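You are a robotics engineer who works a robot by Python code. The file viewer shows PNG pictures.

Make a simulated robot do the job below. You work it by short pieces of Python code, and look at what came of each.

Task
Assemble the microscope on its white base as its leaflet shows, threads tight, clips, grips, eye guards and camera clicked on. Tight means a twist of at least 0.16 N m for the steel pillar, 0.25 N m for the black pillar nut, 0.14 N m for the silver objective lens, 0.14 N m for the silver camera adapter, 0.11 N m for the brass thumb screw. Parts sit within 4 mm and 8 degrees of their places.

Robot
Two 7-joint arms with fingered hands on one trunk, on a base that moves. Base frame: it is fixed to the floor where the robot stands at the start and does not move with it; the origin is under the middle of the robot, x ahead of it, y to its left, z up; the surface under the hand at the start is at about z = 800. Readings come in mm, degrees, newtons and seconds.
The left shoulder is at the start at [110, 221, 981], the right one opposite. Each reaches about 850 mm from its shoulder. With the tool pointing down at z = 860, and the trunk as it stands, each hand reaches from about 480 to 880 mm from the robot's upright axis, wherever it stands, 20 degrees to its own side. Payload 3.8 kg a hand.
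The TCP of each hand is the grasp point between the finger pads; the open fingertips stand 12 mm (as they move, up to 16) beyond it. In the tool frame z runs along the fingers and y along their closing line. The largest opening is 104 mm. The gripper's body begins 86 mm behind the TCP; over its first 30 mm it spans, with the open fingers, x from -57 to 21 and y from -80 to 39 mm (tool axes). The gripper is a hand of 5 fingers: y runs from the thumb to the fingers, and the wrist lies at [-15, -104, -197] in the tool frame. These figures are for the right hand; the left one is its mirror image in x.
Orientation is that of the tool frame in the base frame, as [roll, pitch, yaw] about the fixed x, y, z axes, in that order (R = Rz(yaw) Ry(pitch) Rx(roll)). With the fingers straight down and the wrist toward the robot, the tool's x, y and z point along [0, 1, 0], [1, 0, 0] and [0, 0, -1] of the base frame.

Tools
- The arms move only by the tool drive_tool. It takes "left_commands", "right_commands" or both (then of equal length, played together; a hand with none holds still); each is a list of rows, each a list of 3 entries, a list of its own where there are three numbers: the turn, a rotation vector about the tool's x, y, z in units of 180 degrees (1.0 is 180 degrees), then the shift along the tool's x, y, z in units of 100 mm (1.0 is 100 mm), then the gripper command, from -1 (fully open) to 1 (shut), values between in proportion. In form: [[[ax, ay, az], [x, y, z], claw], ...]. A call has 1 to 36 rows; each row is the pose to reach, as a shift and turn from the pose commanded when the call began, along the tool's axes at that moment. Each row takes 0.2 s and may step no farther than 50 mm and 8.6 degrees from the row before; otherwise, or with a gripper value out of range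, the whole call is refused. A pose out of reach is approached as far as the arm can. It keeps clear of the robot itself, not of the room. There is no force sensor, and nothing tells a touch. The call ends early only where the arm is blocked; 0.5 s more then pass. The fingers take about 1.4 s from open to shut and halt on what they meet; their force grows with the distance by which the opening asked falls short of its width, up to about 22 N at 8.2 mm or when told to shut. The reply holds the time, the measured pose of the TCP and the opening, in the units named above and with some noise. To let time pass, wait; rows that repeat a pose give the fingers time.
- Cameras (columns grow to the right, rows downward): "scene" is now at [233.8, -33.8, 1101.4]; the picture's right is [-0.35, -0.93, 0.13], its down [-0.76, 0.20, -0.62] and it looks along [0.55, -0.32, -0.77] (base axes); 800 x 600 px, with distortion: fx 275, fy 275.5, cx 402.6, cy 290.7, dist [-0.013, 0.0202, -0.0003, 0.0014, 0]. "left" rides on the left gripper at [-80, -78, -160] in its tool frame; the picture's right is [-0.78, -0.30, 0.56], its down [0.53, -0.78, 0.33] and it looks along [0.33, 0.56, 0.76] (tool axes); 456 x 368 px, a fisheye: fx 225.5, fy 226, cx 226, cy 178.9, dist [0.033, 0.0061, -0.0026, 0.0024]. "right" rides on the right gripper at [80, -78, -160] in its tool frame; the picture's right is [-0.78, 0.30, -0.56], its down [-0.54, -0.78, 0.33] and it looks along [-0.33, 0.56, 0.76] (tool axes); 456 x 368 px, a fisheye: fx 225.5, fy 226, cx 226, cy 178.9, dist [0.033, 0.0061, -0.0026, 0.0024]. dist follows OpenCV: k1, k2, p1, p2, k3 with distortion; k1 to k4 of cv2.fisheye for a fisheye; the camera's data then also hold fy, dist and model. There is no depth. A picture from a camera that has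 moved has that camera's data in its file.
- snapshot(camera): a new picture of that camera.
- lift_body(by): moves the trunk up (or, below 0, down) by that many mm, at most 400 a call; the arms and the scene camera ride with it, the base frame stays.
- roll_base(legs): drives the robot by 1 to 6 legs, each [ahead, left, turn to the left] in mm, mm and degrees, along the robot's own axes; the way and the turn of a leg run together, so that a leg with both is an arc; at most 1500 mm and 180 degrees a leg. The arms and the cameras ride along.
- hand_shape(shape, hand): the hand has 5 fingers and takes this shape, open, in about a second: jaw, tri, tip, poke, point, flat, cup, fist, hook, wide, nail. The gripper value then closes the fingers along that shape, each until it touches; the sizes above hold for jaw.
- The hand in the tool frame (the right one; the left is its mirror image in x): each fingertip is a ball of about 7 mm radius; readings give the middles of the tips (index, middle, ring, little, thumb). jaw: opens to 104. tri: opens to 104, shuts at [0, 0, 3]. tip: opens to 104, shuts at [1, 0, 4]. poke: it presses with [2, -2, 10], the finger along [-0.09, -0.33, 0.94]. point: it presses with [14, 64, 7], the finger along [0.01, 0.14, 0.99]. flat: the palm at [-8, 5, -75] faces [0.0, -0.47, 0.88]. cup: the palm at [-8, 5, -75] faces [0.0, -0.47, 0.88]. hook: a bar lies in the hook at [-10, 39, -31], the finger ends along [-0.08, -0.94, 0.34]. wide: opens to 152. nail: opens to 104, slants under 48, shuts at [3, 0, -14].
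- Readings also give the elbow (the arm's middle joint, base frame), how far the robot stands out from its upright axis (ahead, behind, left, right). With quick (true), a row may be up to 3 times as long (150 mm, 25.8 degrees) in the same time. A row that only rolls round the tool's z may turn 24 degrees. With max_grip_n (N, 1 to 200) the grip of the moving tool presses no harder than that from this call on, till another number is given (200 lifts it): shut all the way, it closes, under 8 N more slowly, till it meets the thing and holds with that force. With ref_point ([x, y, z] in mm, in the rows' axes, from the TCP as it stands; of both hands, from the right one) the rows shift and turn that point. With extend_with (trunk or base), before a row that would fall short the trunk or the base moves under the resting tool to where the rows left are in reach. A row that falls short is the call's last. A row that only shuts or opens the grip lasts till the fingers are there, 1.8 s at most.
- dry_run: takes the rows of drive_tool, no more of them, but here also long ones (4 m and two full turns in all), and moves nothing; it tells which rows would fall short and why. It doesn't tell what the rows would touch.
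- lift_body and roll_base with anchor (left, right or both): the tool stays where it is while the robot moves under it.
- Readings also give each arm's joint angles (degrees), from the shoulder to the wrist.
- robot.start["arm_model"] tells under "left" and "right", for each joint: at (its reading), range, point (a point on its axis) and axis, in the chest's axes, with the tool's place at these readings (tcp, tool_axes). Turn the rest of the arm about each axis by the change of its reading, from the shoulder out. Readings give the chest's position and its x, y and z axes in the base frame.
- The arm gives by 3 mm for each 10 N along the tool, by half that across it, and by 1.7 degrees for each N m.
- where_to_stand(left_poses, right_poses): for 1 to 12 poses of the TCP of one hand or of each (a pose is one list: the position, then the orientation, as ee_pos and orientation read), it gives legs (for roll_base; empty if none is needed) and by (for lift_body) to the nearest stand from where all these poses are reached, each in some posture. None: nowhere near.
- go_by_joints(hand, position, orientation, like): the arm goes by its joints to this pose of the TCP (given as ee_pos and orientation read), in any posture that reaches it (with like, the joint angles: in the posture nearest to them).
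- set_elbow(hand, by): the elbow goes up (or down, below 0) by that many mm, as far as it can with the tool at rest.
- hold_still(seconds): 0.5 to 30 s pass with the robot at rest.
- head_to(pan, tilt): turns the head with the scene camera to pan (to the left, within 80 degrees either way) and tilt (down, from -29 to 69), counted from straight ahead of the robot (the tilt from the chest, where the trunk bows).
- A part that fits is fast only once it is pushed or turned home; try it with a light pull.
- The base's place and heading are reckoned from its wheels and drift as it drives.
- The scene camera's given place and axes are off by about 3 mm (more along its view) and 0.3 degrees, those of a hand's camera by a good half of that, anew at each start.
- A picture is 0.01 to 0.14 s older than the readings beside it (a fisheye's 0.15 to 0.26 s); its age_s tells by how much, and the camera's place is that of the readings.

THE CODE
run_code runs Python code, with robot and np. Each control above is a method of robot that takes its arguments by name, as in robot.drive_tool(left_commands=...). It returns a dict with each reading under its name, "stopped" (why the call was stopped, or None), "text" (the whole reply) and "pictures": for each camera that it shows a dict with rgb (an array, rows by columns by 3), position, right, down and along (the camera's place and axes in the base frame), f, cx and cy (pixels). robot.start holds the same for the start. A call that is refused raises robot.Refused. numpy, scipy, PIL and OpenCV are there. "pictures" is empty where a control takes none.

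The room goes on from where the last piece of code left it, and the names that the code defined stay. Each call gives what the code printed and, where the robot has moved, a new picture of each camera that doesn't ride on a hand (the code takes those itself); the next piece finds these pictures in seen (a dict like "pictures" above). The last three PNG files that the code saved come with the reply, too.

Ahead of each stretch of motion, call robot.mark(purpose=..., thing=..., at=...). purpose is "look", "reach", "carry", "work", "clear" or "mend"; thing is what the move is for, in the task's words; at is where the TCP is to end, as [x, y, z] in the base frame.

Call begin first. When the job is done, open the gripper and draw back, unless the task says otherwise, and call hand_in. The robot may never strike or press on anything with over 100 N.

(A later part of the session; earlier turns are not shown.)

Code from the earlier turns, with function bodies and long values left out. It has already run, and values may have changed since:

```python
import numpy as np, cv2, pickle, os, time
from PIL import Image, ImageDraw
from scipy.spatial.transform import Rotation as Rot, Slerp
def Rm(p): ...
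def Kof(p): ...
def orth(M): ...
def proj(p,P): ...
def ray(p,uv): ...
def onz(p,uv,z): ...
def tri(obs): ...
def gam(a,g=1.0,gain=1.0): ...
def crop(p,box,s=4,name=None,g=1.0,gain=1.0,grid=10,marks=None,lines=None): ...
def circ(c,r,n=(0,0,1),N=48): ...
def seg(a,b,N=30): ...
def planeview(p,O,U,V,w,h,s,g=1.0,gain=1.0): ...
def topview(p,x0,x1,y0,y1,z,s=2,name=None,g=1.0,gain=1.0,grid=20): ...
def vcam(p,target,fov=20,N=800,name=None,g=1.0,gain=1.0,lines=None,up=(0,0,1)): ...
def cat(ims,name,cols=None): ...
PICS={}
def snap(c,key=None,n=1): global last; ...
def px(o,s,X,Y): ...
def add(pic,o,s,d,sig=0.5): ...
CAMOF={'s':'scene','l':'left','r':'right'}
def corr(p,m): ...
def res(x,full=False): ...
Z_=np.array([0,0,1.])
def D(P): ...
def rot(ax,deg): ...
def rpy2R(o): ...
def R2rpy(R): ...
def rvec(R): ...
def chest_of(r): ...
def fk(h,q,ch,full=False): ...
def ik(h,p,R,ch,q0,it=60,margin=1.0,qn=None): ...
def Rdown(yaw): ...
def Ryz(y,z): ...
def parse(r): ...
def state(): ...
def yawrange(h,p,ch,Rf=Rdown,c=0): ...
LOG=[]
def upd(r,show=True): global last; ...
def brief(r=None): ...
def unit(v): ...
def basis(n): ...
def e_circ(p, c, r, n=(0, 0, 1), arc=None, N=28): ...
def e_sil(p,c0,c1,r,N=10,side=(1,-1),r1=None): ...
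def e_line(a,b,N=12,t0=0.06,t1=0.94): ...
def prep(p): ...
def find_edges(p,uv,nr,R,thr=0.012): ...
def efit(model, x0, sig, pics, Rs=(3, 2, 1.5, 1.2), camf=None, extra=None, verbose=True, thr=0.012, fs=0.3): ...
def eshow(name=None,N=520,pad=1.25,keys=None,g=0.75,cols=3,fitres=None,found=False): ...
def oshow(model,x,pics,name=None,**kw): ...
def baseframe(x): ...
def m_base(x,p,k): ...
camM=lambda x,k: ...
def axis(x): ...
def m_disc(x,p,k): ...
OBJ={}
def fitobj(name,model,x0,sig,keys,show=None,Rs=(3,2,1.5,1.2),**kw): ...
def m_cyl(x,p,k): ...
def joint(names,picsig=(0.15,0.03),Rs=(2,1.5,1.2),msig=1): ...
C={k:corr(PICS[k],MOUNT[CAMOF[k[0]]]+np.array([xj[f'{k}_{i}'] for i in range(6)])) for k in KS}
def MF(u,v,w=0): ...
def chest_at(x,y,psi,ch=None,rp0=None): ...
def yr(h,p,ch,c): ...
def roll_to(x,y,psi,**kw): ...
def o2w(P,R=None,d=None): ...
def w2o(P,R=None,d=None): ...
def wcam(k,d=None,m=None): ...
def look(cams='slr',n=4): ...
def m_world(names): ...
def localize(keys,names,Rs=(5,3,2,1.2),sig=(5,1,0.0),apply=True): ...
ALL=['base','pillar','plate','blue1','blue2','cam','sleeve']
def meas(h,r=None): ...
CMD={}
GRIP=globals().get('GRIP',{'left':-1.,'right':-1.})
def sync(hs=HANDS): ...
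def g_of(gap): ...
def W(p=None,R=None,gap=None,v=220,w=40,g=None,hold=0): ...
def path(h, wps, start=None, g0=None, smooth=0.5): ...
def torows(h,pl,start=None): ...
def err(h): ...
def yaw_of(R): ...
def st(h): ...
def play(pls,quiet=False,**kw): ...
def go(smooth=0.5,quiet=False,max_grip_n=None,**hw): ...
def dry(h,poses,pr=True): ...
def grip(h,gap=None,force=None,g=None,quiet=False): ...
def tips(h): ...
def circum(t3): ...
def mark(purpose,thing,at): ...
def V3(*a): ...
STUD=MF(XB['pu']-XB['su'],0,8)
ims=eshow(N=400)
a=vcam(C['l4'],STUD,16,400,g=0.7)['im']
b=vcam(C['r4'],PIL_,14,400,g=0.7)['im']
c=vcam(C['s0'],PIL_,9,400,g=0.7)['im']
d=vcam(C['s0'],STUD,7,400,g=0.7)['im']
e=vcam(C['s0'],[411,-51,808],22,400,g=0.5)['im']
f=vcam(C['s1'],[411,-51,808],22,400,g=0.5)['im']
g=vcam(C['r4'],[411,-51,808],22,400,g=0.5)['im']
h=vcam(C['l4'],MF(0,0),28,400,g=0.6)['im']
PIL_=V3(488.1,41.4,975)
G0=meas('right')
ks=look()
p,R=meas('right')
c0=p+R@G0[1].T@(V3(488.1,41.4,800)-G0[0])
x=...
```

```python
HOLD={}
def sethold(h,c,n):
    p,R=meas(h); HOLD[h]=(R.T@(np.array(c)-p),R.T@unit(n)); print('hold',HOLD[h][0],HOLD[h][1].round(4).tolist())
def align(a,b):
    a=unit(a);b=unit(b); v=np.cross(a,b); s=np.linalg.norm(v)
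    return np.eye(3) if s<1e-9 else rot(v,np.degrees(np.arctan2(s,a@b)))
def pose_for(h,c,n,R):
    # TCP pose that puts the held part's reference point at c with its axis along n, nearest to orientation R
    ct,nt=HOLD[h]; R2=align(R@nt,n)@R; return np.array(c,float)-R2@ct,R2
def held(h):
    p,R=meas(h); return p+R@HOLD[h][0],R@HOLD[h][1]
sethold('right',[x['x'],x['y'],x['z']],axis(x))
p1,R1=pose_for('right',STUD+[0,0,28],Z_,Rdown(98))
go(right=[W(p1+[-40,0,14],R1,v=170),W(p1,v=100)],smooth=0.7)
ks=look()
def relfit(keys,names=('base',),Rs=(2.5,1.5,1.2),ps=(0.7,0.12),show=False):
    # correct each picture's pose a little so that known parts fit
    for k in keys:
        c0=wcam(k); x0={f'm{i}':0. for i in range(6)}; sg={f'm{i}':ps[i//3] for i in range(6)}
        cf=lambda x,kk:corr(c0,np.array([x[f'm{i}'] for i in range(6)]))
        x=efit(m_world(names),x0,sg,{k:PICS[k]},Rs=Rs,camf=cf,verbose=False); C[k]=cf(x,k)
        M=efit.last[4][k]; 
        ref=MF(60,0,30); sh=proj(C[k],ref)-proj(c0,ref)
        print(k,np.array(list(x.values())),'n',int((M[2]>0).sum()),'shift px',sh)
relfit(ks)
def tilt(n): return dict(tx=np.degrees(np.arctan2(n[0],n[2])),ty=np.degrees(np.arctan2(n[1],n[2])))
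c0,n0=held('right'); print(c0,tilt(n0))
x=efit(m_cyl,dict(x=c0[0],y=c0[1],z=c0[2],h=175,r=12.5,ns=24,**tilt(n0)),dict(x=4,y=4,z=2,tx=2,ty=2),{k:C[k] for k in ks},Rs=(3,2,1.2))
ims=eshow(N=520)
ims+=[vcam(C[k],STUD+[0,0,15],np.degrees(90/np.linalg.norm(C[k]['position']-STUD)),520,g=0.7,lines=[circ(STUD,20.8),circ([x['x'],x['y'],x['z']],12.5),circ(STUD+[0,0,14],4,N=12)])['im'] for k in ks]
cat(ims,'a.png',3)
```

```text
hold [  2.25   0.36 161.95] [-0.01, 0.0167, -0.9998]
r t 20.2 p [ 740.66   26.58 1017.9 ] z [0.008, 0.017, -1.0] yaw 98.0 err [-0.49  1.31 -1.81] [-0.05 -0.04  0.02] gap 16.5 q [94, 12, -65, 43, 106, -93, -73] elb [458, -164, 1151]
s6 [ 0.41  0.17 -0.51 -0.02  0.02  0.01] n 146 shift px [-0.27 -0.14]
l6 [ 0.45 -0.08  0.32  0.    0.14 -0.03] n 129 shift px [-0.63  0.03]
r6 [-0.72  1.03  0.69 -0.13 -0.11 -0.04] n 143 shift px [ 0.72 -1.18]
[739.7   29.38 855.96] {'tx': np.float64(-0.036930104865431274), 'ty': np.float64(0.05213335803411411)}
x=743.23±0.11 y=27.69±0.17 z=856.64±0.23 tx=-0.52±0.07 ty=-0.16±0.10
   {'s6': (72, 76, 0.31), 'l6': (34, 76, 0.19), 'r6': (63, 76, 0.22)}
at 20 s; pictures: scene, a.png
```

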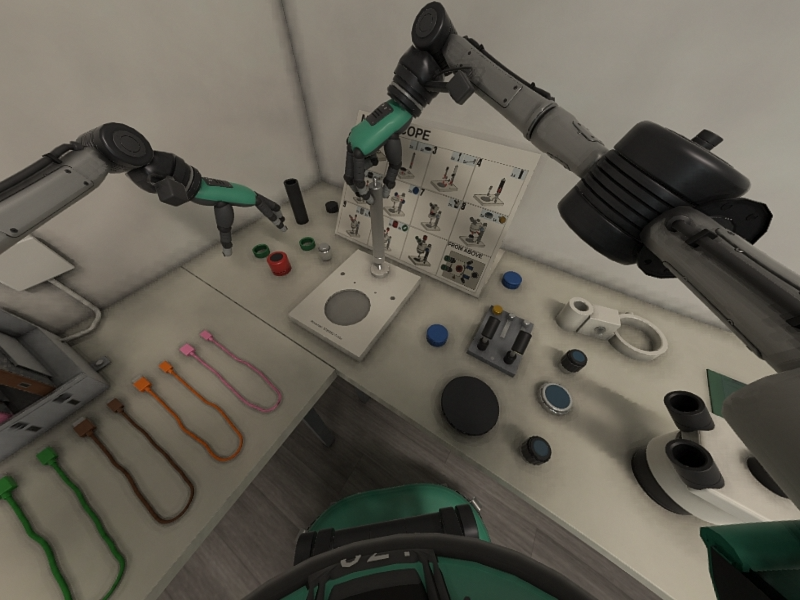

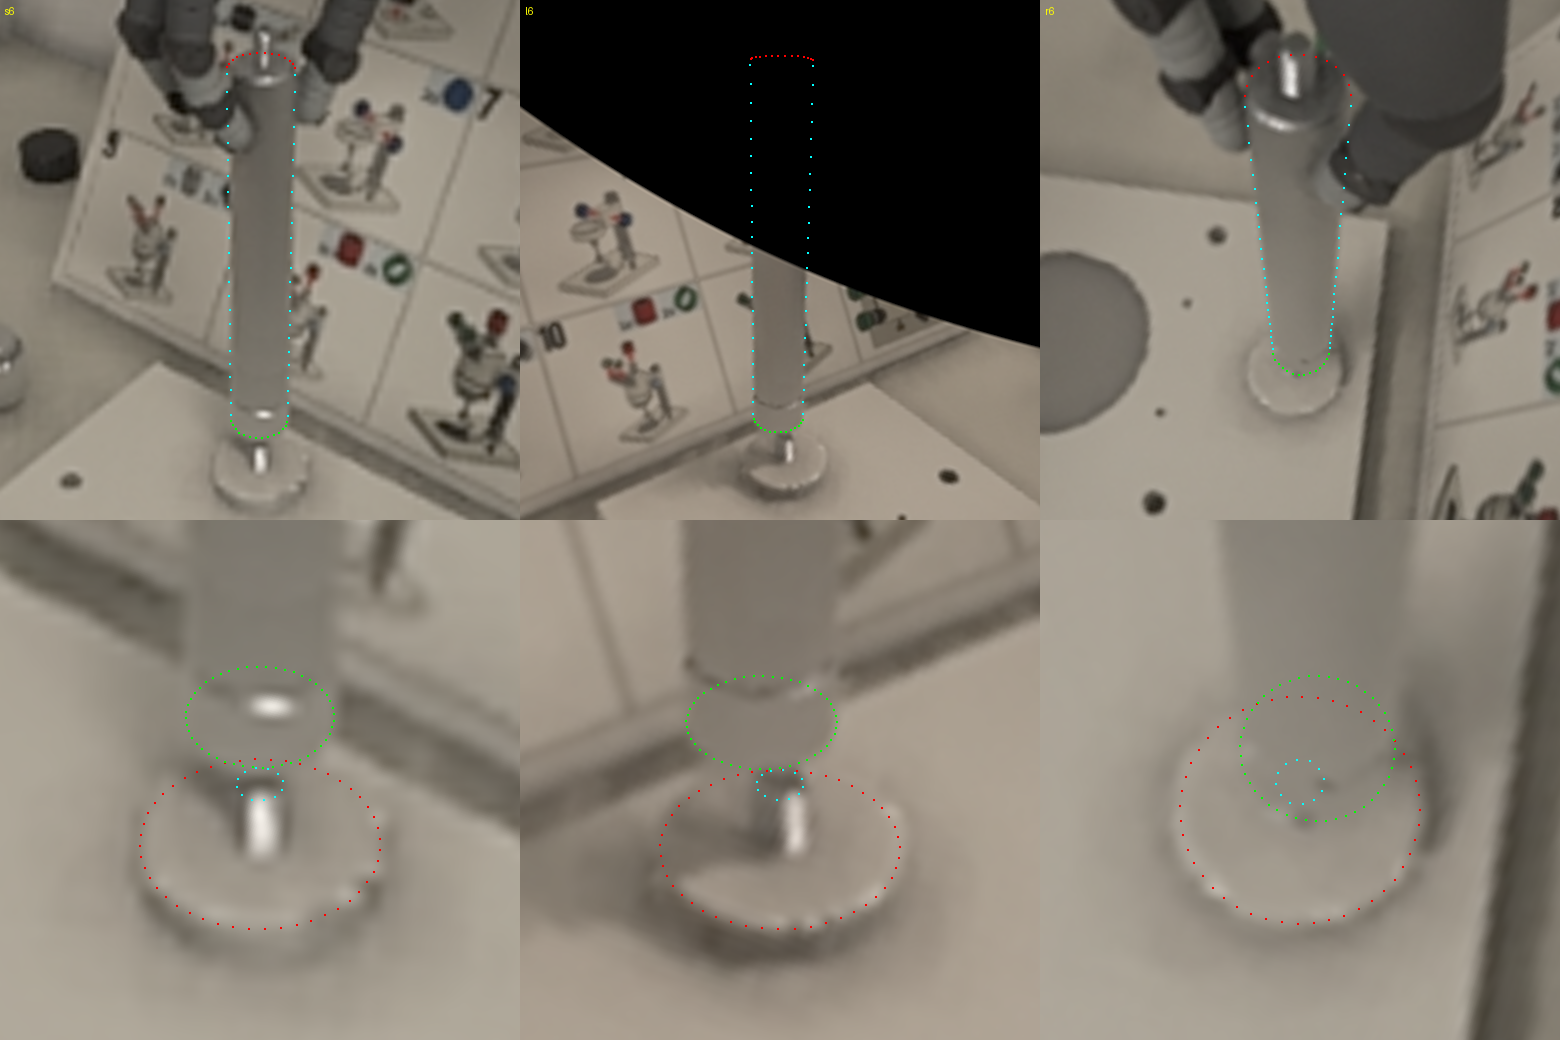

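```python
def cmd_for(h,c,n,R=None,e=None):
    e=e or err(h); p,R2=pose_for(h,c,n,meas(h)[1] if R is None else R)
    return p-e[0],Rot.from_rotvec(-np.radians(e[1])).as_matrix()@R2
sethold('right',[x['x'],x['y'],x['z']],axis(x))
p1,R1=cmd_for('right',STUD+[0,0,19],Z_)
go(right=[W(p1,R1,v=30)],smooth=0.3)
def meas_pillar(show='a.png',cams='slr'):
    ks=look(cams); relfit(ks)
    c0,n0=held('right'); print('pred',c0,np.array(list(tilt(n0).values())))
    x=efit(m_cyl,dict(x=c0[0],y=c0[1],z=c0[2],h=175,r=12.5,ns=24,**tilt(n0)),dict(x=3,y=3,z=3,tx=2,ty=2),{k:C[k] for k in ks},Rs=(2.5,1.5,1.2))
    ims=eshow(N=420)
    ims+=[vcam(C[k],STUD+[0,0,15],np.degrees(90/np.linalg.norm(C[k]['position']-STUD)),420,g=0.7,lines=[circ(STUD,20.8),circ([x['x'],x['y'],x['z']],12.5),circ(STUD+[0,0,14],4,N=12)])['im'] for k in ks]
    cat(ims,show,len(ks)); return x
x=meas_pillar()
```

```text
hold [ -1.02  -1.79 161.27] [-0.0011, 0.0142, -0.9999]
r t 21.1 p [ 739.95   28.88 1011.4 ] z [-0.005, 0.012, -1.0] yaw 98.1 err [ 0.5   2.64 -0.47] [-0.2   0.21  0.12] gap 16.5 q [93, 12, -66, 43, 106, -93, -72] elb [459, -160, 1146]
s7 [ 0.36  0.23 -0.48 -0.01  0.02  0.02] n 145 shift px [-0.24 -0.12]
l7 [ 0.64 -0.75  0.35  0.05  0.09 -0.01] n 126 shift px [-0.56  0.57]
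r7 [ 0.66  0.87 -0.95 -0.15  0.1  -0.04] n 142 shift px [-0.63 -1.26]
pred [740.38  29.12 850.11] [0.25 0.15]
x=738.99±0.12 y=27.77±0.15 z=851.80±0.17 tx=0.56±0.08 ty=0.28±0.09
   {'s7': (69, 76, 0.24), 'l7': (34, 76, 0.13), 'r7': (62, 76, 0.23)}
at 21 s; pictures: scene, a.png
```

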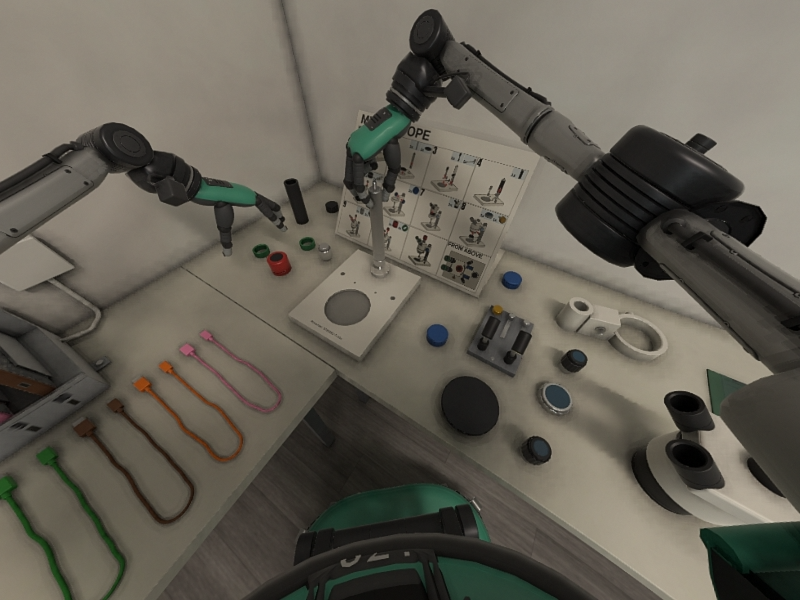

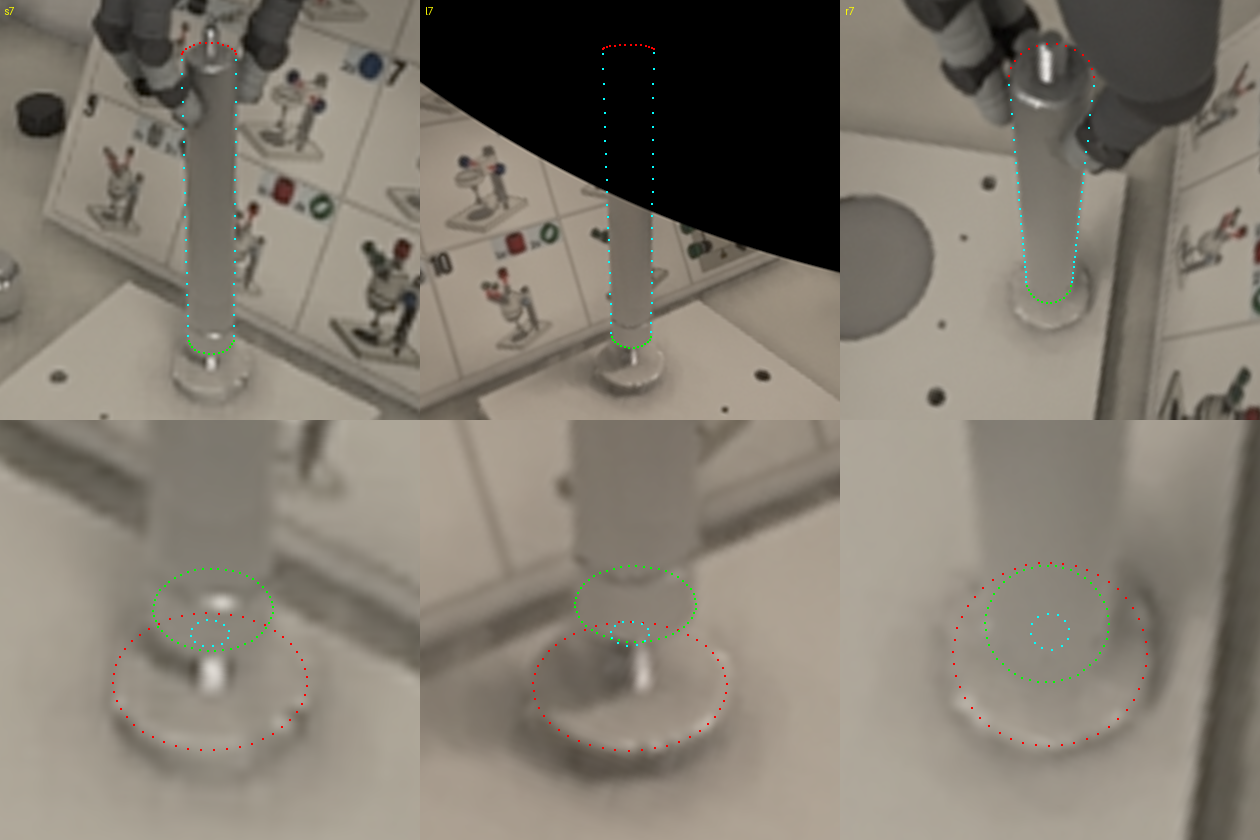

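```python
for k in ('r3','r4','r5','r6','r7','l3','l4','l5','l6','l7'):
    p=PICS[k]; h=CAMOF[k[0]]; rd=p['read']; t=np.array(rd[h+'_ee_pos']); R=rpy2R(rd[h+'_orientation'])
    print(k,R.T@(p['position']-t),(R.T@orth(Rm(p)).T).T.round(4).tolist(),p['age_s'])
for i in range(3):
    p=snap('right'); print(p['position'],p['along'].tolist(),p['age_s'])
    time.sleep(0.5)
print(PICS['r7']['position'],PICS['r7']['along'].tolist())
for L in LOG[-4:]:
    t,R=fk('right',L['right_joint angles'],chest_of(L)); print(L['t'],t-L['right_ee_pos'],np.degrees(rvec(R@rpy2R(L['right_orientation']).T)),L['chest position'],L['robot x, y, heading'])
```

```text
r3 [  81.75  -77.94 -160.78] [[-0.7738, 0.2981, -0.5589], [-0.5373, -0.7762, 0.3299], [-0.3355, 0.5556, 0.7608]] 0.221
r4 [  79.96  -77.7  -160.4 ] [[-0.7767, 0.2957, -0.5561], [-0.5346, -0.7763, 0.3339], [-0.333, 0.5567, 0.7611]] 0.223
r5 [  82.15  -76.92 -160.95] [[-0.778, 0.2956, -0.5543], [-0.533, -0.7777, 0.3333], [-0.3326, 0.5548, 0.7626]] 0.21
r6 [  79.39  -77.07 -161.37] [[-0.7758, 0.2954, -0.5575], [-0.535, -0.7765, 0.3331], [-0.3345, 0.5567, 0.7604]] 0.215
r7 [  81.39  -77.76 -159.88] [[-0.7775, 0.2954, -0.5552], [-0.533, -0.7781, 0.3325], [-0.3337, 0.5544, 0.7624]] 0.211
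l3 [ -79.28  -77.79 -159.23] [[-0.7757, -0.2994, 0.5556], [0.537, -0.7756, 0.3317], [0.3317, 0.5557, 0.7624]] 0.248
l4 [ -78.36  -78.6  -160.54] [[-0.7773, -0.2945, 0.5559], [0.5332, -0.7774, 0.3337], [0.3339, 0.5558, 0.7613]] 0.217
l5 [ -78.41  -78.51 -160.54] [[-0.7775, -0.2946, 0.5557], [0.5331, -0.7775, 0.3337], [0.3337, 0.5557, 0.7615]] 0.237
l6 [ -78.69  -78.51 -160.4 ] [[-0.7767, -0.2947, 0.5566], [0.5336, -0.7775, 0.3329], [0.3346, 0.5556, 0.7612]] 0.242
l7 [ -78.17  -79.02 -160.3 ] [[-0.7774, -0.2947, 0.5557], [0.5329, -0.778, 0.3329], [0.3342, 0.5549, 0.7618]] 0.239
[ 671.4  -60.8 1170.6] [0.2484, 0.6047, -0.7567] 0.211
[ 671.4  -60.8 1170.6] [0.2484, 0.6047, -0.7567] 0.211
[ 671.4  -60.8 1170.6] [0.2484, 0.6047, -0.7567] 0.211
[ 671.4  -60.8 1170.6] [0.2484, 0.6047, -0.7567]
15.3 [-0.21  0.48  0.15] [ 0.03 -0.    0.07] [163.5, 136.9, 1164.3] [158.7, 141.1, -7.8]
16.9 [0.2  1.44 0.06] [ 0.1   0.1  -0.07] [163.9, 136.8, 1164.3] [158.7, 141.1, -7.8]
20.2 [ 0.53 -0.74  0.18] [-0.    0.14 -0.11] [165.4, 136.9, 1160.8] [158.7, 141.1, -7.8]
21.1 [-0.6  -0.84 -0.57] [-0.08  0.06 -0.12] [165.5, 137.1, 1160.8] [158.7, 141.1, -7.8]
at 21 s; pictures: none, as the robot has not moved
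```

```python
sethold('right',[x['x'],x['y'],x['z']],axis(x))
def rel(h,c_now,n_now,c_new,n_new=None,base=None):
    # commanded pose that takes the held part from (c_now,n_now) to (c_new,n_new)
    p,R=base or CMD[h]; Q=np.eye(3) if n_new is None else align(n_now,n_new)
    return np.array(c_new,float)+Q@(p-np.array(c_now,float)),Q@R
cn=V3(x['x'],x['y'],x['z']); nn=axis(x); nt=unit(0.3*nn+0.7*Z_)
pa,Ra=rel('right',cn,nn,[STUD[0],STUD[1],849],nt); pb,Rb=rel('right',cn,nn,[STUD[0],STUD[1],841],nt)
go(right=[W(pa,Ra,v=10,hold=0.2),W(pb,Rb,v=12,hold=0.3)],smooth=0.3); print(tips('right')[[0,1,4]])
x=meas_pillar()
```

```text
hold [  0.55  -2.91 159.58] [-0.0068, 0.0157, -0.9999]
r t 23.0 p [ 739.15   27.68 1000.8 ] z [0.005, 0.017, -1.0] yaw 98.0 err [-0.31  1.54 -0.26] [-0.12  0.03  0.02] gap 16.1 q [92, 13, -67, 45, 107, -91, -73] elb [454, -165, 1144]
[[  9.   15.1   4.3]
 [ -9.7  13.5   3.4]
 [ -0.6 -17.4   1.3]]
s8 [ 0.35  0.23 -0.59 -0.01  0.01  0.02] n 142 shift px [-0.17 -0.15]
l8 [ 0.67 -0.6   0.46  0.03  0.1  -0.02] n 123 shift px [-0.57  0.37]
r8 [-0.63  0.85  0.3  -0.06 -0.1  -0.1 ] n 143 shift px [ 0.71 -0.92]
pred [739.77  27.36 841.2 ] [-0.01 -0.  ]
x=740.53±0.12 y=28.93±0.15 z=840.25±0.22 tx=-0.15±0.07 ty=-0.14±0.08
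   {'s8': (72, 76, 0.21), 'l8': (38, 76, 0.24), 'r8': (61, 76, 0.16)}
at 23 s; pictures: scene, a.png
```

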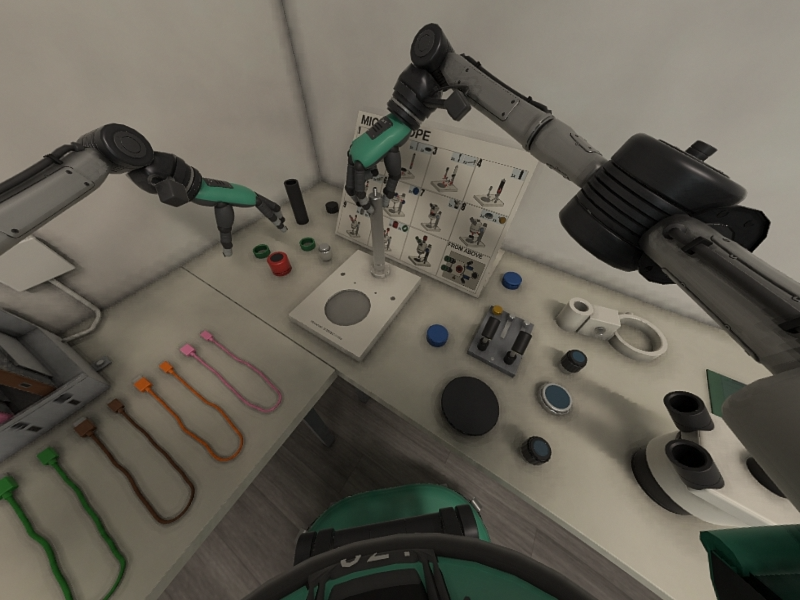

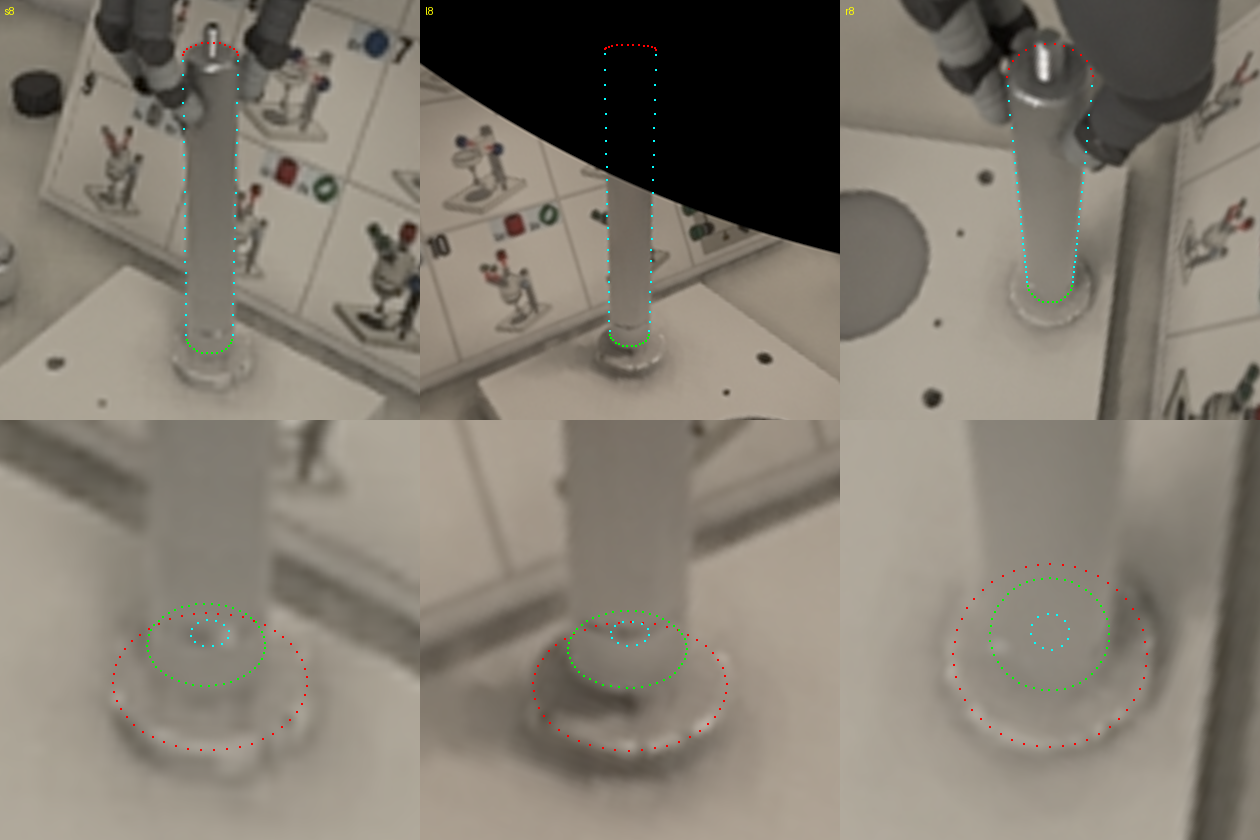

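```python
sethold('right',[x['x'],x['y'],x['z']],axis(x))
p,R=CMD['right']
go(right=[W(p+[-0.2,-0.4,-6],R,v=12,hold=0.3)],smooth=0.3); print(tips('right')[[0,1,4]])
x=meas_pillar()
```

```text
hold [ -0.41  -1.47 160.56] [-0.0041, 0.0136, -0.9999]
r t 24.3 p [738.65  27.58 999.7 ] z [0.008, 0.02, -1.0] yaw 98.0 err [-0.61  1.84  4.64] [ 0.11 -0.14  0.02] gap 16.3 q [92, 13, -67, 45, 107, -91, -73] elb [454, -168, 1141]
[[  7.9  14.9   4. ]
 [-10.1  14.4   2.5]
 [ -0.7 -17.    1.9]]
s9 [ 0.34  0.2  -0.62 -0.01  0.02  0.02] n 142 shift px [-0.23 -0.12]
l9 [-0.5   0.81  0.2  -0.01 -0.02  0.04] n 121 shift px [ 0.33 -0.68]
r9 [-0.8   0.62  1.78 -0.11 -0.03  0.01] n 142 shift px [ 0.29 -0.71]
pred [740.5   29.47 839.16] [-0.32 -0.37]
x=740.47±0.11 y=28.91±0.14 z=839.56±0.20 tx=-0.11±0.07 ty=-0.15±0.08
   {'s9': (75, 76, 0.23), 'l9': (41, 76, 0.15), 'r9': (63, 76, 0.18)}
at 24 s; pictures: scene, a.png
```

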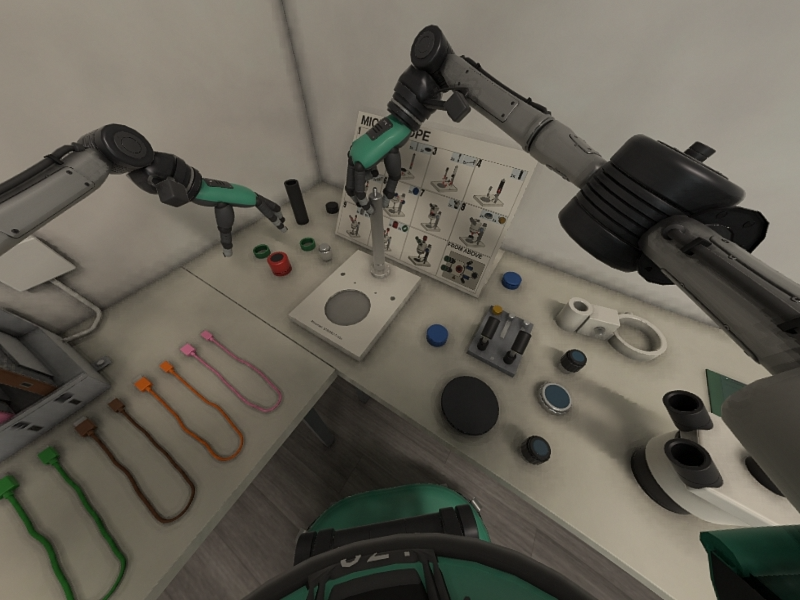

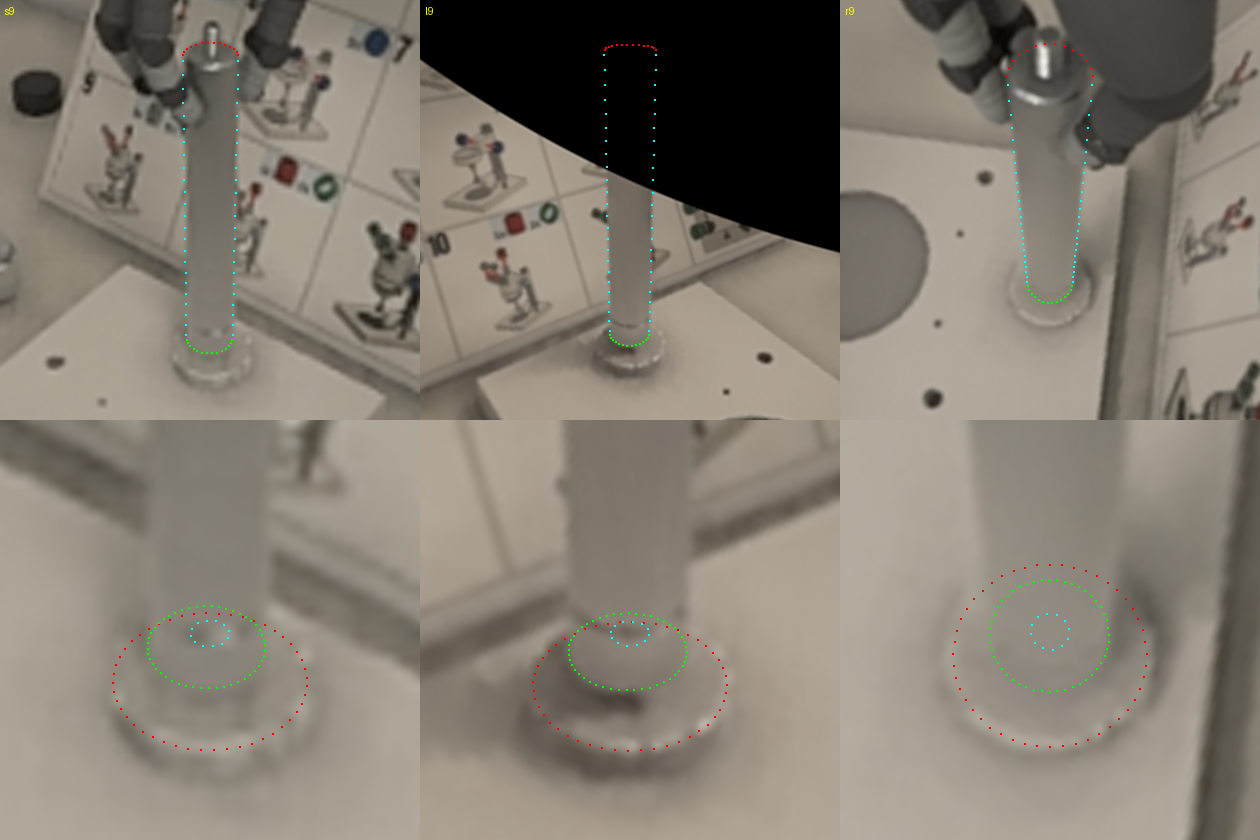

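```python
def ramp(total,step):
    # smooth 0..1 fractions with at most `step` per row
    total=abs(total); n=2
    while True:
        v=np.minimum(1,np.minimum(np.arange(1,n+1),np.arange(n,0,-1))/2.5); f=np.cumsum(v)/v.sum()
        if np.diff(np.r_[0,f]).max()*total<=step: return f
        n+=1
def turn_rows(start,c,n,deg,adv=0,g=1.,step=8.3):
    p,R=start; c=np.array(c,float); n=unit(n); out=[]
    for f in ramp(deg,step):
        Q=rot(n,deg*f); out.append((c+Q@(p-c)+n*adv*f,Q@R,g))
    return out
AXP=V3(740.4,28.7,1000); BIAS=V3(-0.2,1.7,-0.6)
mark('work','steel pillar',AXP)
p,R=CMD['right']; st0=(p+[0,0,2.5],R)
rows=[(st0[0],R,1.)]+turn_rows(st0,AXP-BIAS,Z_,-190,adv=-1.0)
dry('right',rows)
play({'right':rows}); print(tips('right')[[0,1,4]])
x=meas_pillar()
```

```text
right dry: right hand would fall short: row 24, 25, 26 (row 24: the arm is stretched; short by 2.0 mm and 164.0 degrees; another posture of the arm reaches the last pose; with extend_with the robot looks for a place from which the rows are in reach)
r t 30.0 p [ 739.55   28.88 1000.9 ] z [-0.008, -0.022, -1.0] yaw -92.1 err [-2.58  0.87  4.34] [-0.29 -0.04 -0.08] gap 15.1 q [103, -9, -94, 40, 67, -116, 125] elb [466, -52, 1181]
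[[  8.9  14.2   4.4]
 [ -7.5  14.1   3.3]
 [  0.2 -17.2   3.3]]
s10 [ 0.45  0.27 -0.67 -0.02  0.02  0.03] n 143 shift px [-0.25 -0.2 ]
l10 [-0.48 -0.    0.35  0.04  0.04 -0.01] n 122 shift px [0.3  0.13]
r10 [-1.2   0.92  2.19  0.25 -0.21 -0.13] n 132 shift px [1.01 0.96]
pred [737.94  26.77 840.36] [0.18 0.51]
x=740.34±0.13 y=28.44±0.16 z=838.57±0.19 tx=-0.20±0.08 ty=0.06±0.08
   {'s10': (72, 76, 0.14), 'l10': (38, 76, 0.22), 'r10': (64, 76, 0.33)}
at 30 s; pictures: scene, a.png
```

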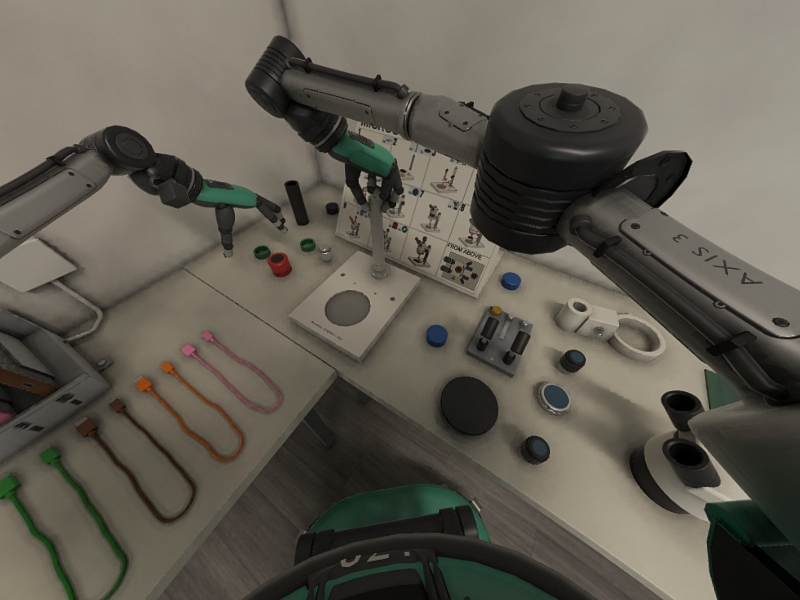

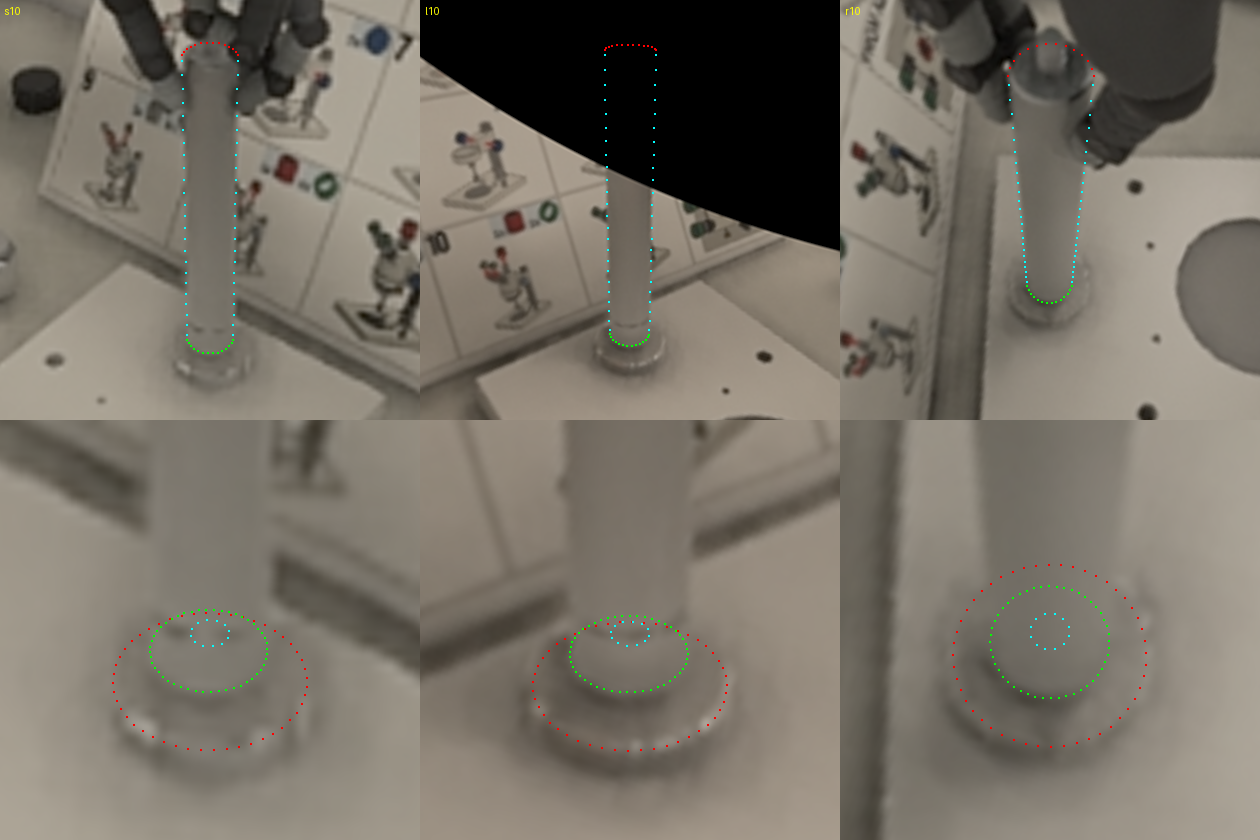

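```python
p,R=CMD['right']
go(right=[W(p+[-1.2,0,8],R,v=15,hold=0.2)],smooth=0.3); print(tips('right')[[0,1,4]])
x=meas_pillar()
```

```text
r t 31.3 p [ 741.15   28.28 1001.8 ] z [-0.011, -0.024, -1.0] yaw -91.9 err [ 0.22  0.27 -2.76] [-0.39  0.17  0.12] gap 14.0 q [105, -8, -96, 41, 71, -116, 126] elb [464, -57, 1187]
[[  8.9  14.2   4.4]
 [ -7.6  14.9   4.1]
 [  0.2 -17.2   3.3]]
s11 [ 0.33  0.17 -0.61 -0.02  0.02  0.03] n 141 shift px [-0.22 -0.14]
l11 [-0.13 -0.83  0.07  0.09  0.07 -0.04] n 122 shift px [-0.03  1.03]
r11 [-1.76  0.69  0.9  -0.02 -0.17  0.15] n 133 shift px [ 1.95 -0.07]
pred [738.98  25.9  841.27] [0.38 0.61]
x=740.46±0.13 y=28.19±0.17 z=838.66±0.20 tx=-0.27±0.08 ty=0.17±0.08
   {'s11': (68, 76, 0.17), 'l11': (39, 76, 0.35), 'r11': (62, 76, 0.31)}
at 31 s; pictures: scene, a.png
```

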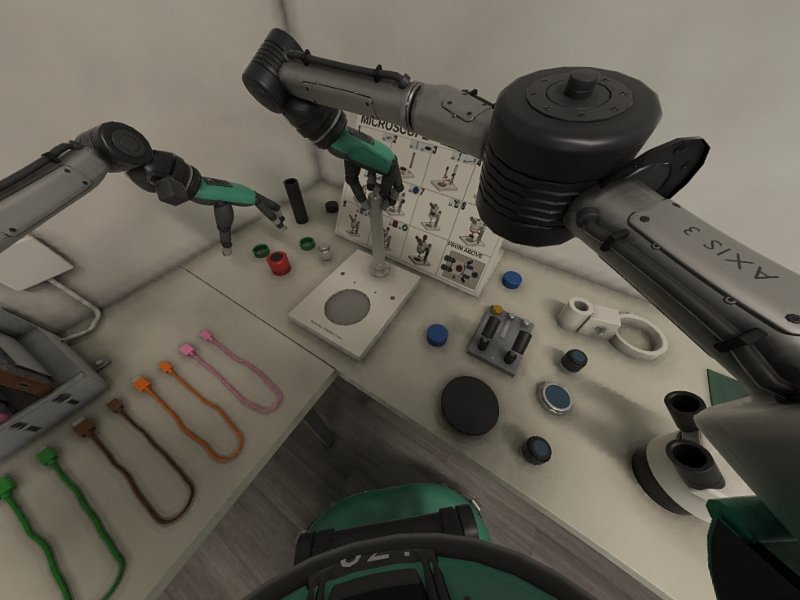

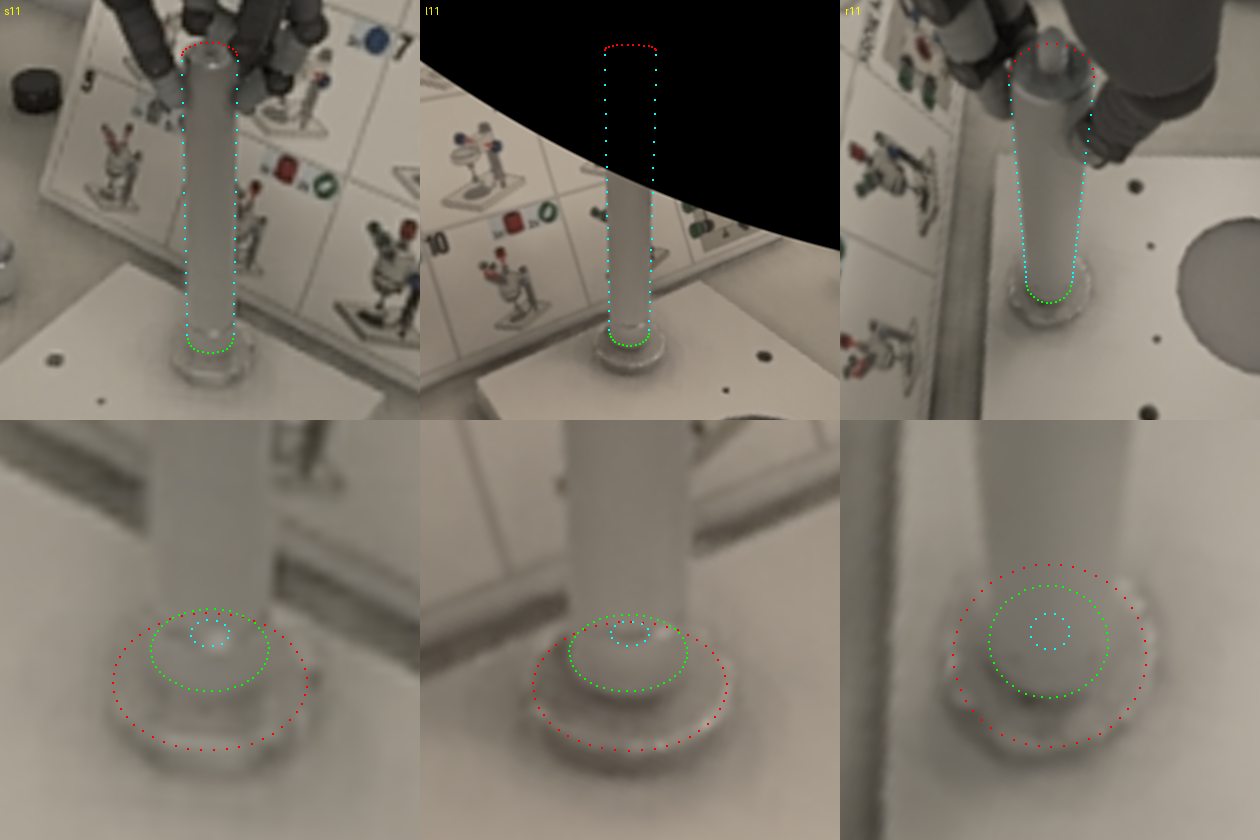

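```python
def roll_rows(p,R,deg,g,adv=0,step=21):
    # pure roll about the tool's own z; deg>0 is clockwise looking along the fingers
    z=R[:,2]; return [(p+z*adv*f,rot(z,deg*f)@R,g) for f in ramp(deg,step)]
def stroke(h,p,R_hi,deg,gap_open,adv=0.,force=None,quiet=True,step=21,gshut=1.):
    # open, roll back to R_hi, shut, roll clockwise by deg
    p0,R0=CMD[h]; go_=g_of(gap_open)
    back=-(np.degrees(np.arctan2((R0.T@R_hi)[0,1],(R0.T@R_hi)[0,0]))%360)
    if back<-300: back+=360
    rows=[(p0,R0,go_)] if abs(GRIP[h]-go_)>1e-3 else []
    if abs(back)>0.01: rows+=[(p0+(p-p0)*f,rot(R0[:,2],back*f)@R0,go_) for f in ramp(back,step+2)]
    rows+=[(p,R_hi,gshut)]+roll_rows(p,R_hi,deg,gshut,adv,step)
    return play({h:rows},quiet=quiet,**({} if force is None else dict(max_grip_n=force)))
AXC=V3(741.0,27.3,0)
p,R=CMD['right']
play({'right':[(p+[0,0,-3],R,1.),(p+[0,0,-3],R,g_of(38))]})
go(right=[W(AXC+[0,0,994],Rdown(-80),v=40)],smooth=0.2)
zc=994
for i in range(3):
    ok=stroke('right',AXC+[0,0,zc],Rdown(95),175,38,adv=1.0,quiet=False); zc-=1
    print(tips('right')[[0,1,4]].ravel())
    if not ok: break
x=meas_pillar()
```

```text
r t 33.2 p [ 740.35   29.48 1002.4 ] z [-0.008, -0.022, -1.0] yaw -91.8 err [-0.58  1.47  0.84] [-0.29 -0.04  0.22] gap 37.5 q [105, -9, -96, 41, 70, -116, 126] elb [462, -54, 1189]
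r t 34.8 p [740.55  27.58 994.3 ] z [0.002, -0.001, -1.0] yaw -80.1 err [-0.45  0.28  0.3 ] [-0.08 -0.12 -0.09] gap 37.5 q [105, -1, -97, 55, 70, -110, 122] elb [461, -92, 1194]
r t 40.4 p [738.56  26.28 994.  ] z [0.004, -0.003, -1.0] yaw -80.1 err [-2.44 -1.02  1.  ] [-0.16 -0.23 -0.09] gap 12.0 q [106, -1, -99, 55, 71, -109, 123] elb [463, -92, 1197]
[  9.9  11.6   4.9  -8.6  13.5   3.7  -0.9 -18.8   3. ]
r t 47.7 p [738.65  28.18 991.8 ] z [0.002, -0.003, -1.0] yaw -79.7 err [-2.35  0.88 -0.2 ] [-0.18 -0.13  0.31] gap 14.2 q [107, -1, -101, 56, 74, -108, 123] elb [463, -93, 1201]
[ 10.4  14.8   3.8  -8.7  15.    3.2  -2.1 -16.1   3.6]
r t 55.0 p [740.35  27.78 989.8 ] z [0.006, -0.006, -1.0] yaw -79.8 err [-0.65  0.48 -1.2 ] [-0.34 -0.37  0.21] gap 15.3 q [108, -1, -104, 55, 76, -107, 124] elb [464, -89, 1205]
[  8.1  14.1   3.6  -9.9  12.9   4.4  -2.  -17.    3. ]
s12 [ 0.25  0.26 -0.74 -0.    0.01  0.02] n 143 shift px [-0.1  -0.12]
l12 [ 0.18  0.76 -0.36 -0.02  0.12  0.04] n 124 shift px [-0.85 -0.54]
r12 [-0.29  2.57  2.26  0.19 -0.22 -0.55] n 127 shift px [-0.46 -0.75]
pred [740.71  28.2  829.24] [-0.46 -0.47]
x=740.88±0.13 y=28.45±0.16 z=830.38±0.24 tx=-0.28±0.08 ty=-0.21±0.09
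   {'s12': (75, 76, 0.18), 'l12': (40, 76, 0.19), 'r12': (61, 76, 0.33)}
at 55 s; pictures: scene, a.png
```

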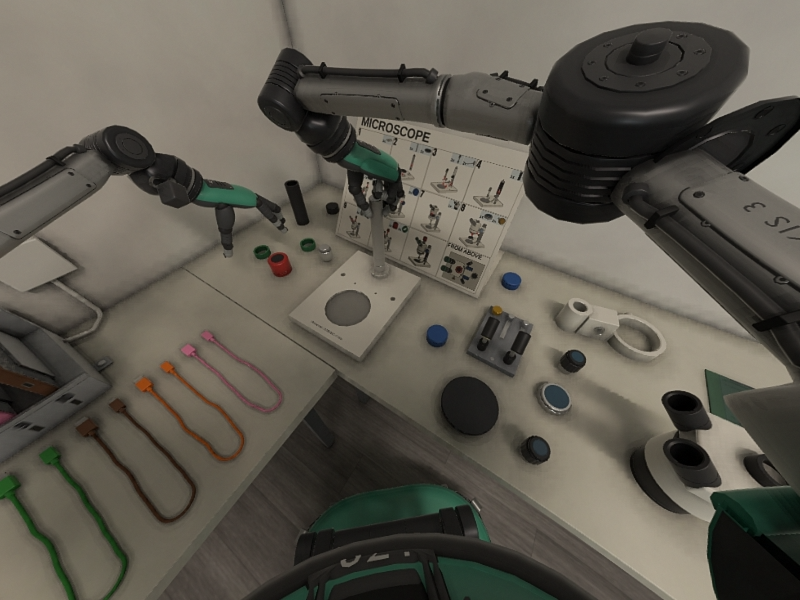

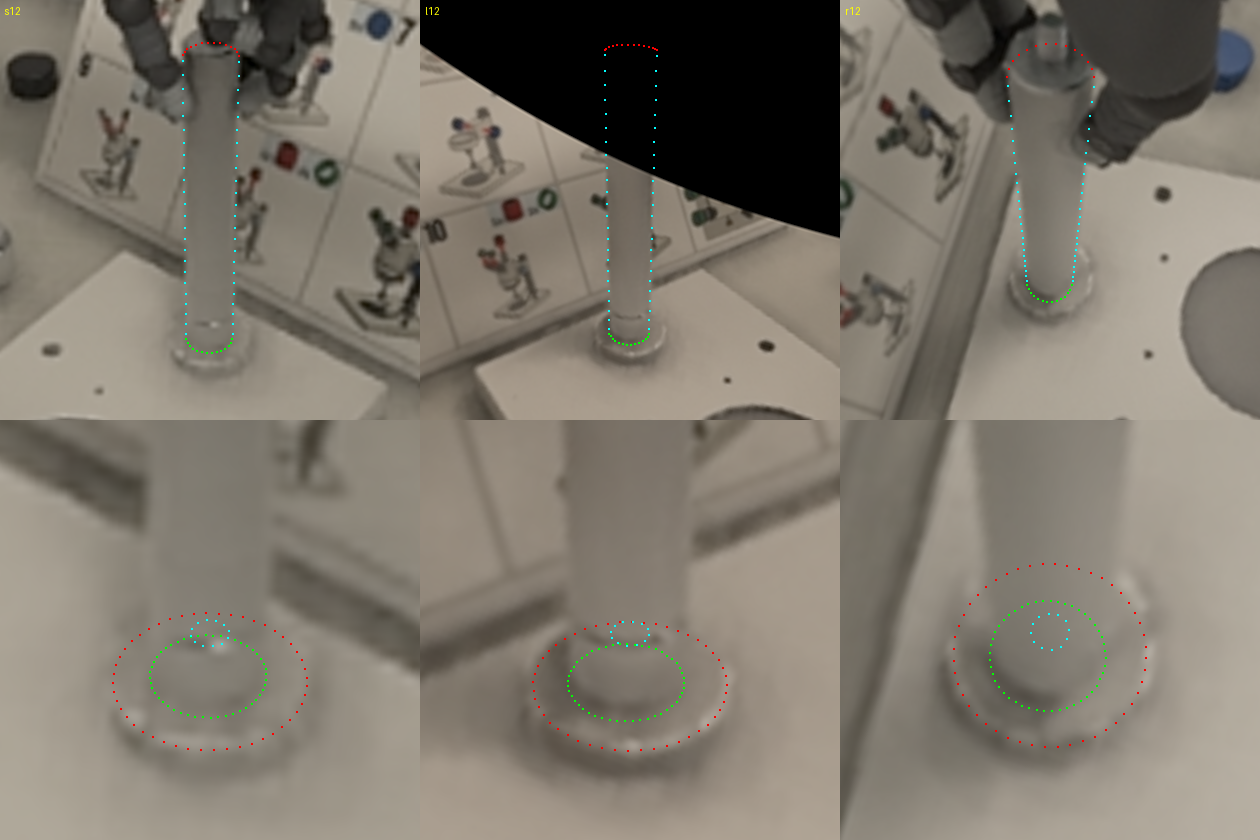

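```python
def unwrap(c,c0,n,r,h0,h1,arc=70,s=8,g=0.8):
    n=unit(n); c0=np.array(c0,float); v=c['position']-c0; a=unit(v-n*(v@n)); b=np.cross(n,a)
    t=np.radians(np.linspace(-arc,arc,int(2*np.radians(arc)*r*s)))[None,:,None]; hh=np.arange(h1,h0,-1/s)[:,None,None]
    m=proj(c,c0+hh*n+r*(np.cos(t)*a+np.sin(t)*b)).astype(np.float32)
    return np.clip(cv2.remap(c['rgb'].astype(np.float32),m[...,0],m[...,1],cv2.INTER_CUBIC),0,255)
def ushow(keys,c0,n,r,h0,h1,name,s=8,arc=70,stretch=True,tick=5,cols=None):
    ims=[]
    for k in keys:
        a=unwrap(C[k],c0,n,r,h0,h1,arc,s)
        if stretch: lo,hi=np.percentile(a,[0.5,99]); a=np.clip((a-lo)/(hi-lo+1e-6)*230+15,0,255)
        im=Image.fromarray(a.astype(np.uint8)); d=ImageDraw.Draw(im); d.text((im.width-30,2),k,fill=(255,0,0))
        for h in range(int(np.ceil(h0/tick)*tick),int(h1),tick): d.line([(0,(h1-h)*s),(8,(h1-h)*s)],fill=(255,0,255)); d.text((10,(h1-h)*s-5),str(h),fill=(255,0,255))
        ims.append(im)
    if name: cat(ims,name,cols)
    return ims
PAX=V3(740.4,28.5,0)
ims=ushow(['l9','l10','l11','l12','s9','s10','s11','s12'],PAX,Z_,12.5,820,860,None,s=8,arc=55)
ims+=ushow(['s9','s10','s11','s12','r9','r10','r11','r12'],PAX,Z_,12.5,990,1030,None,s=8,arc=55)
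cat(ims,'a.png',8)
```

```text
at 55 s; pictures: a.png
```

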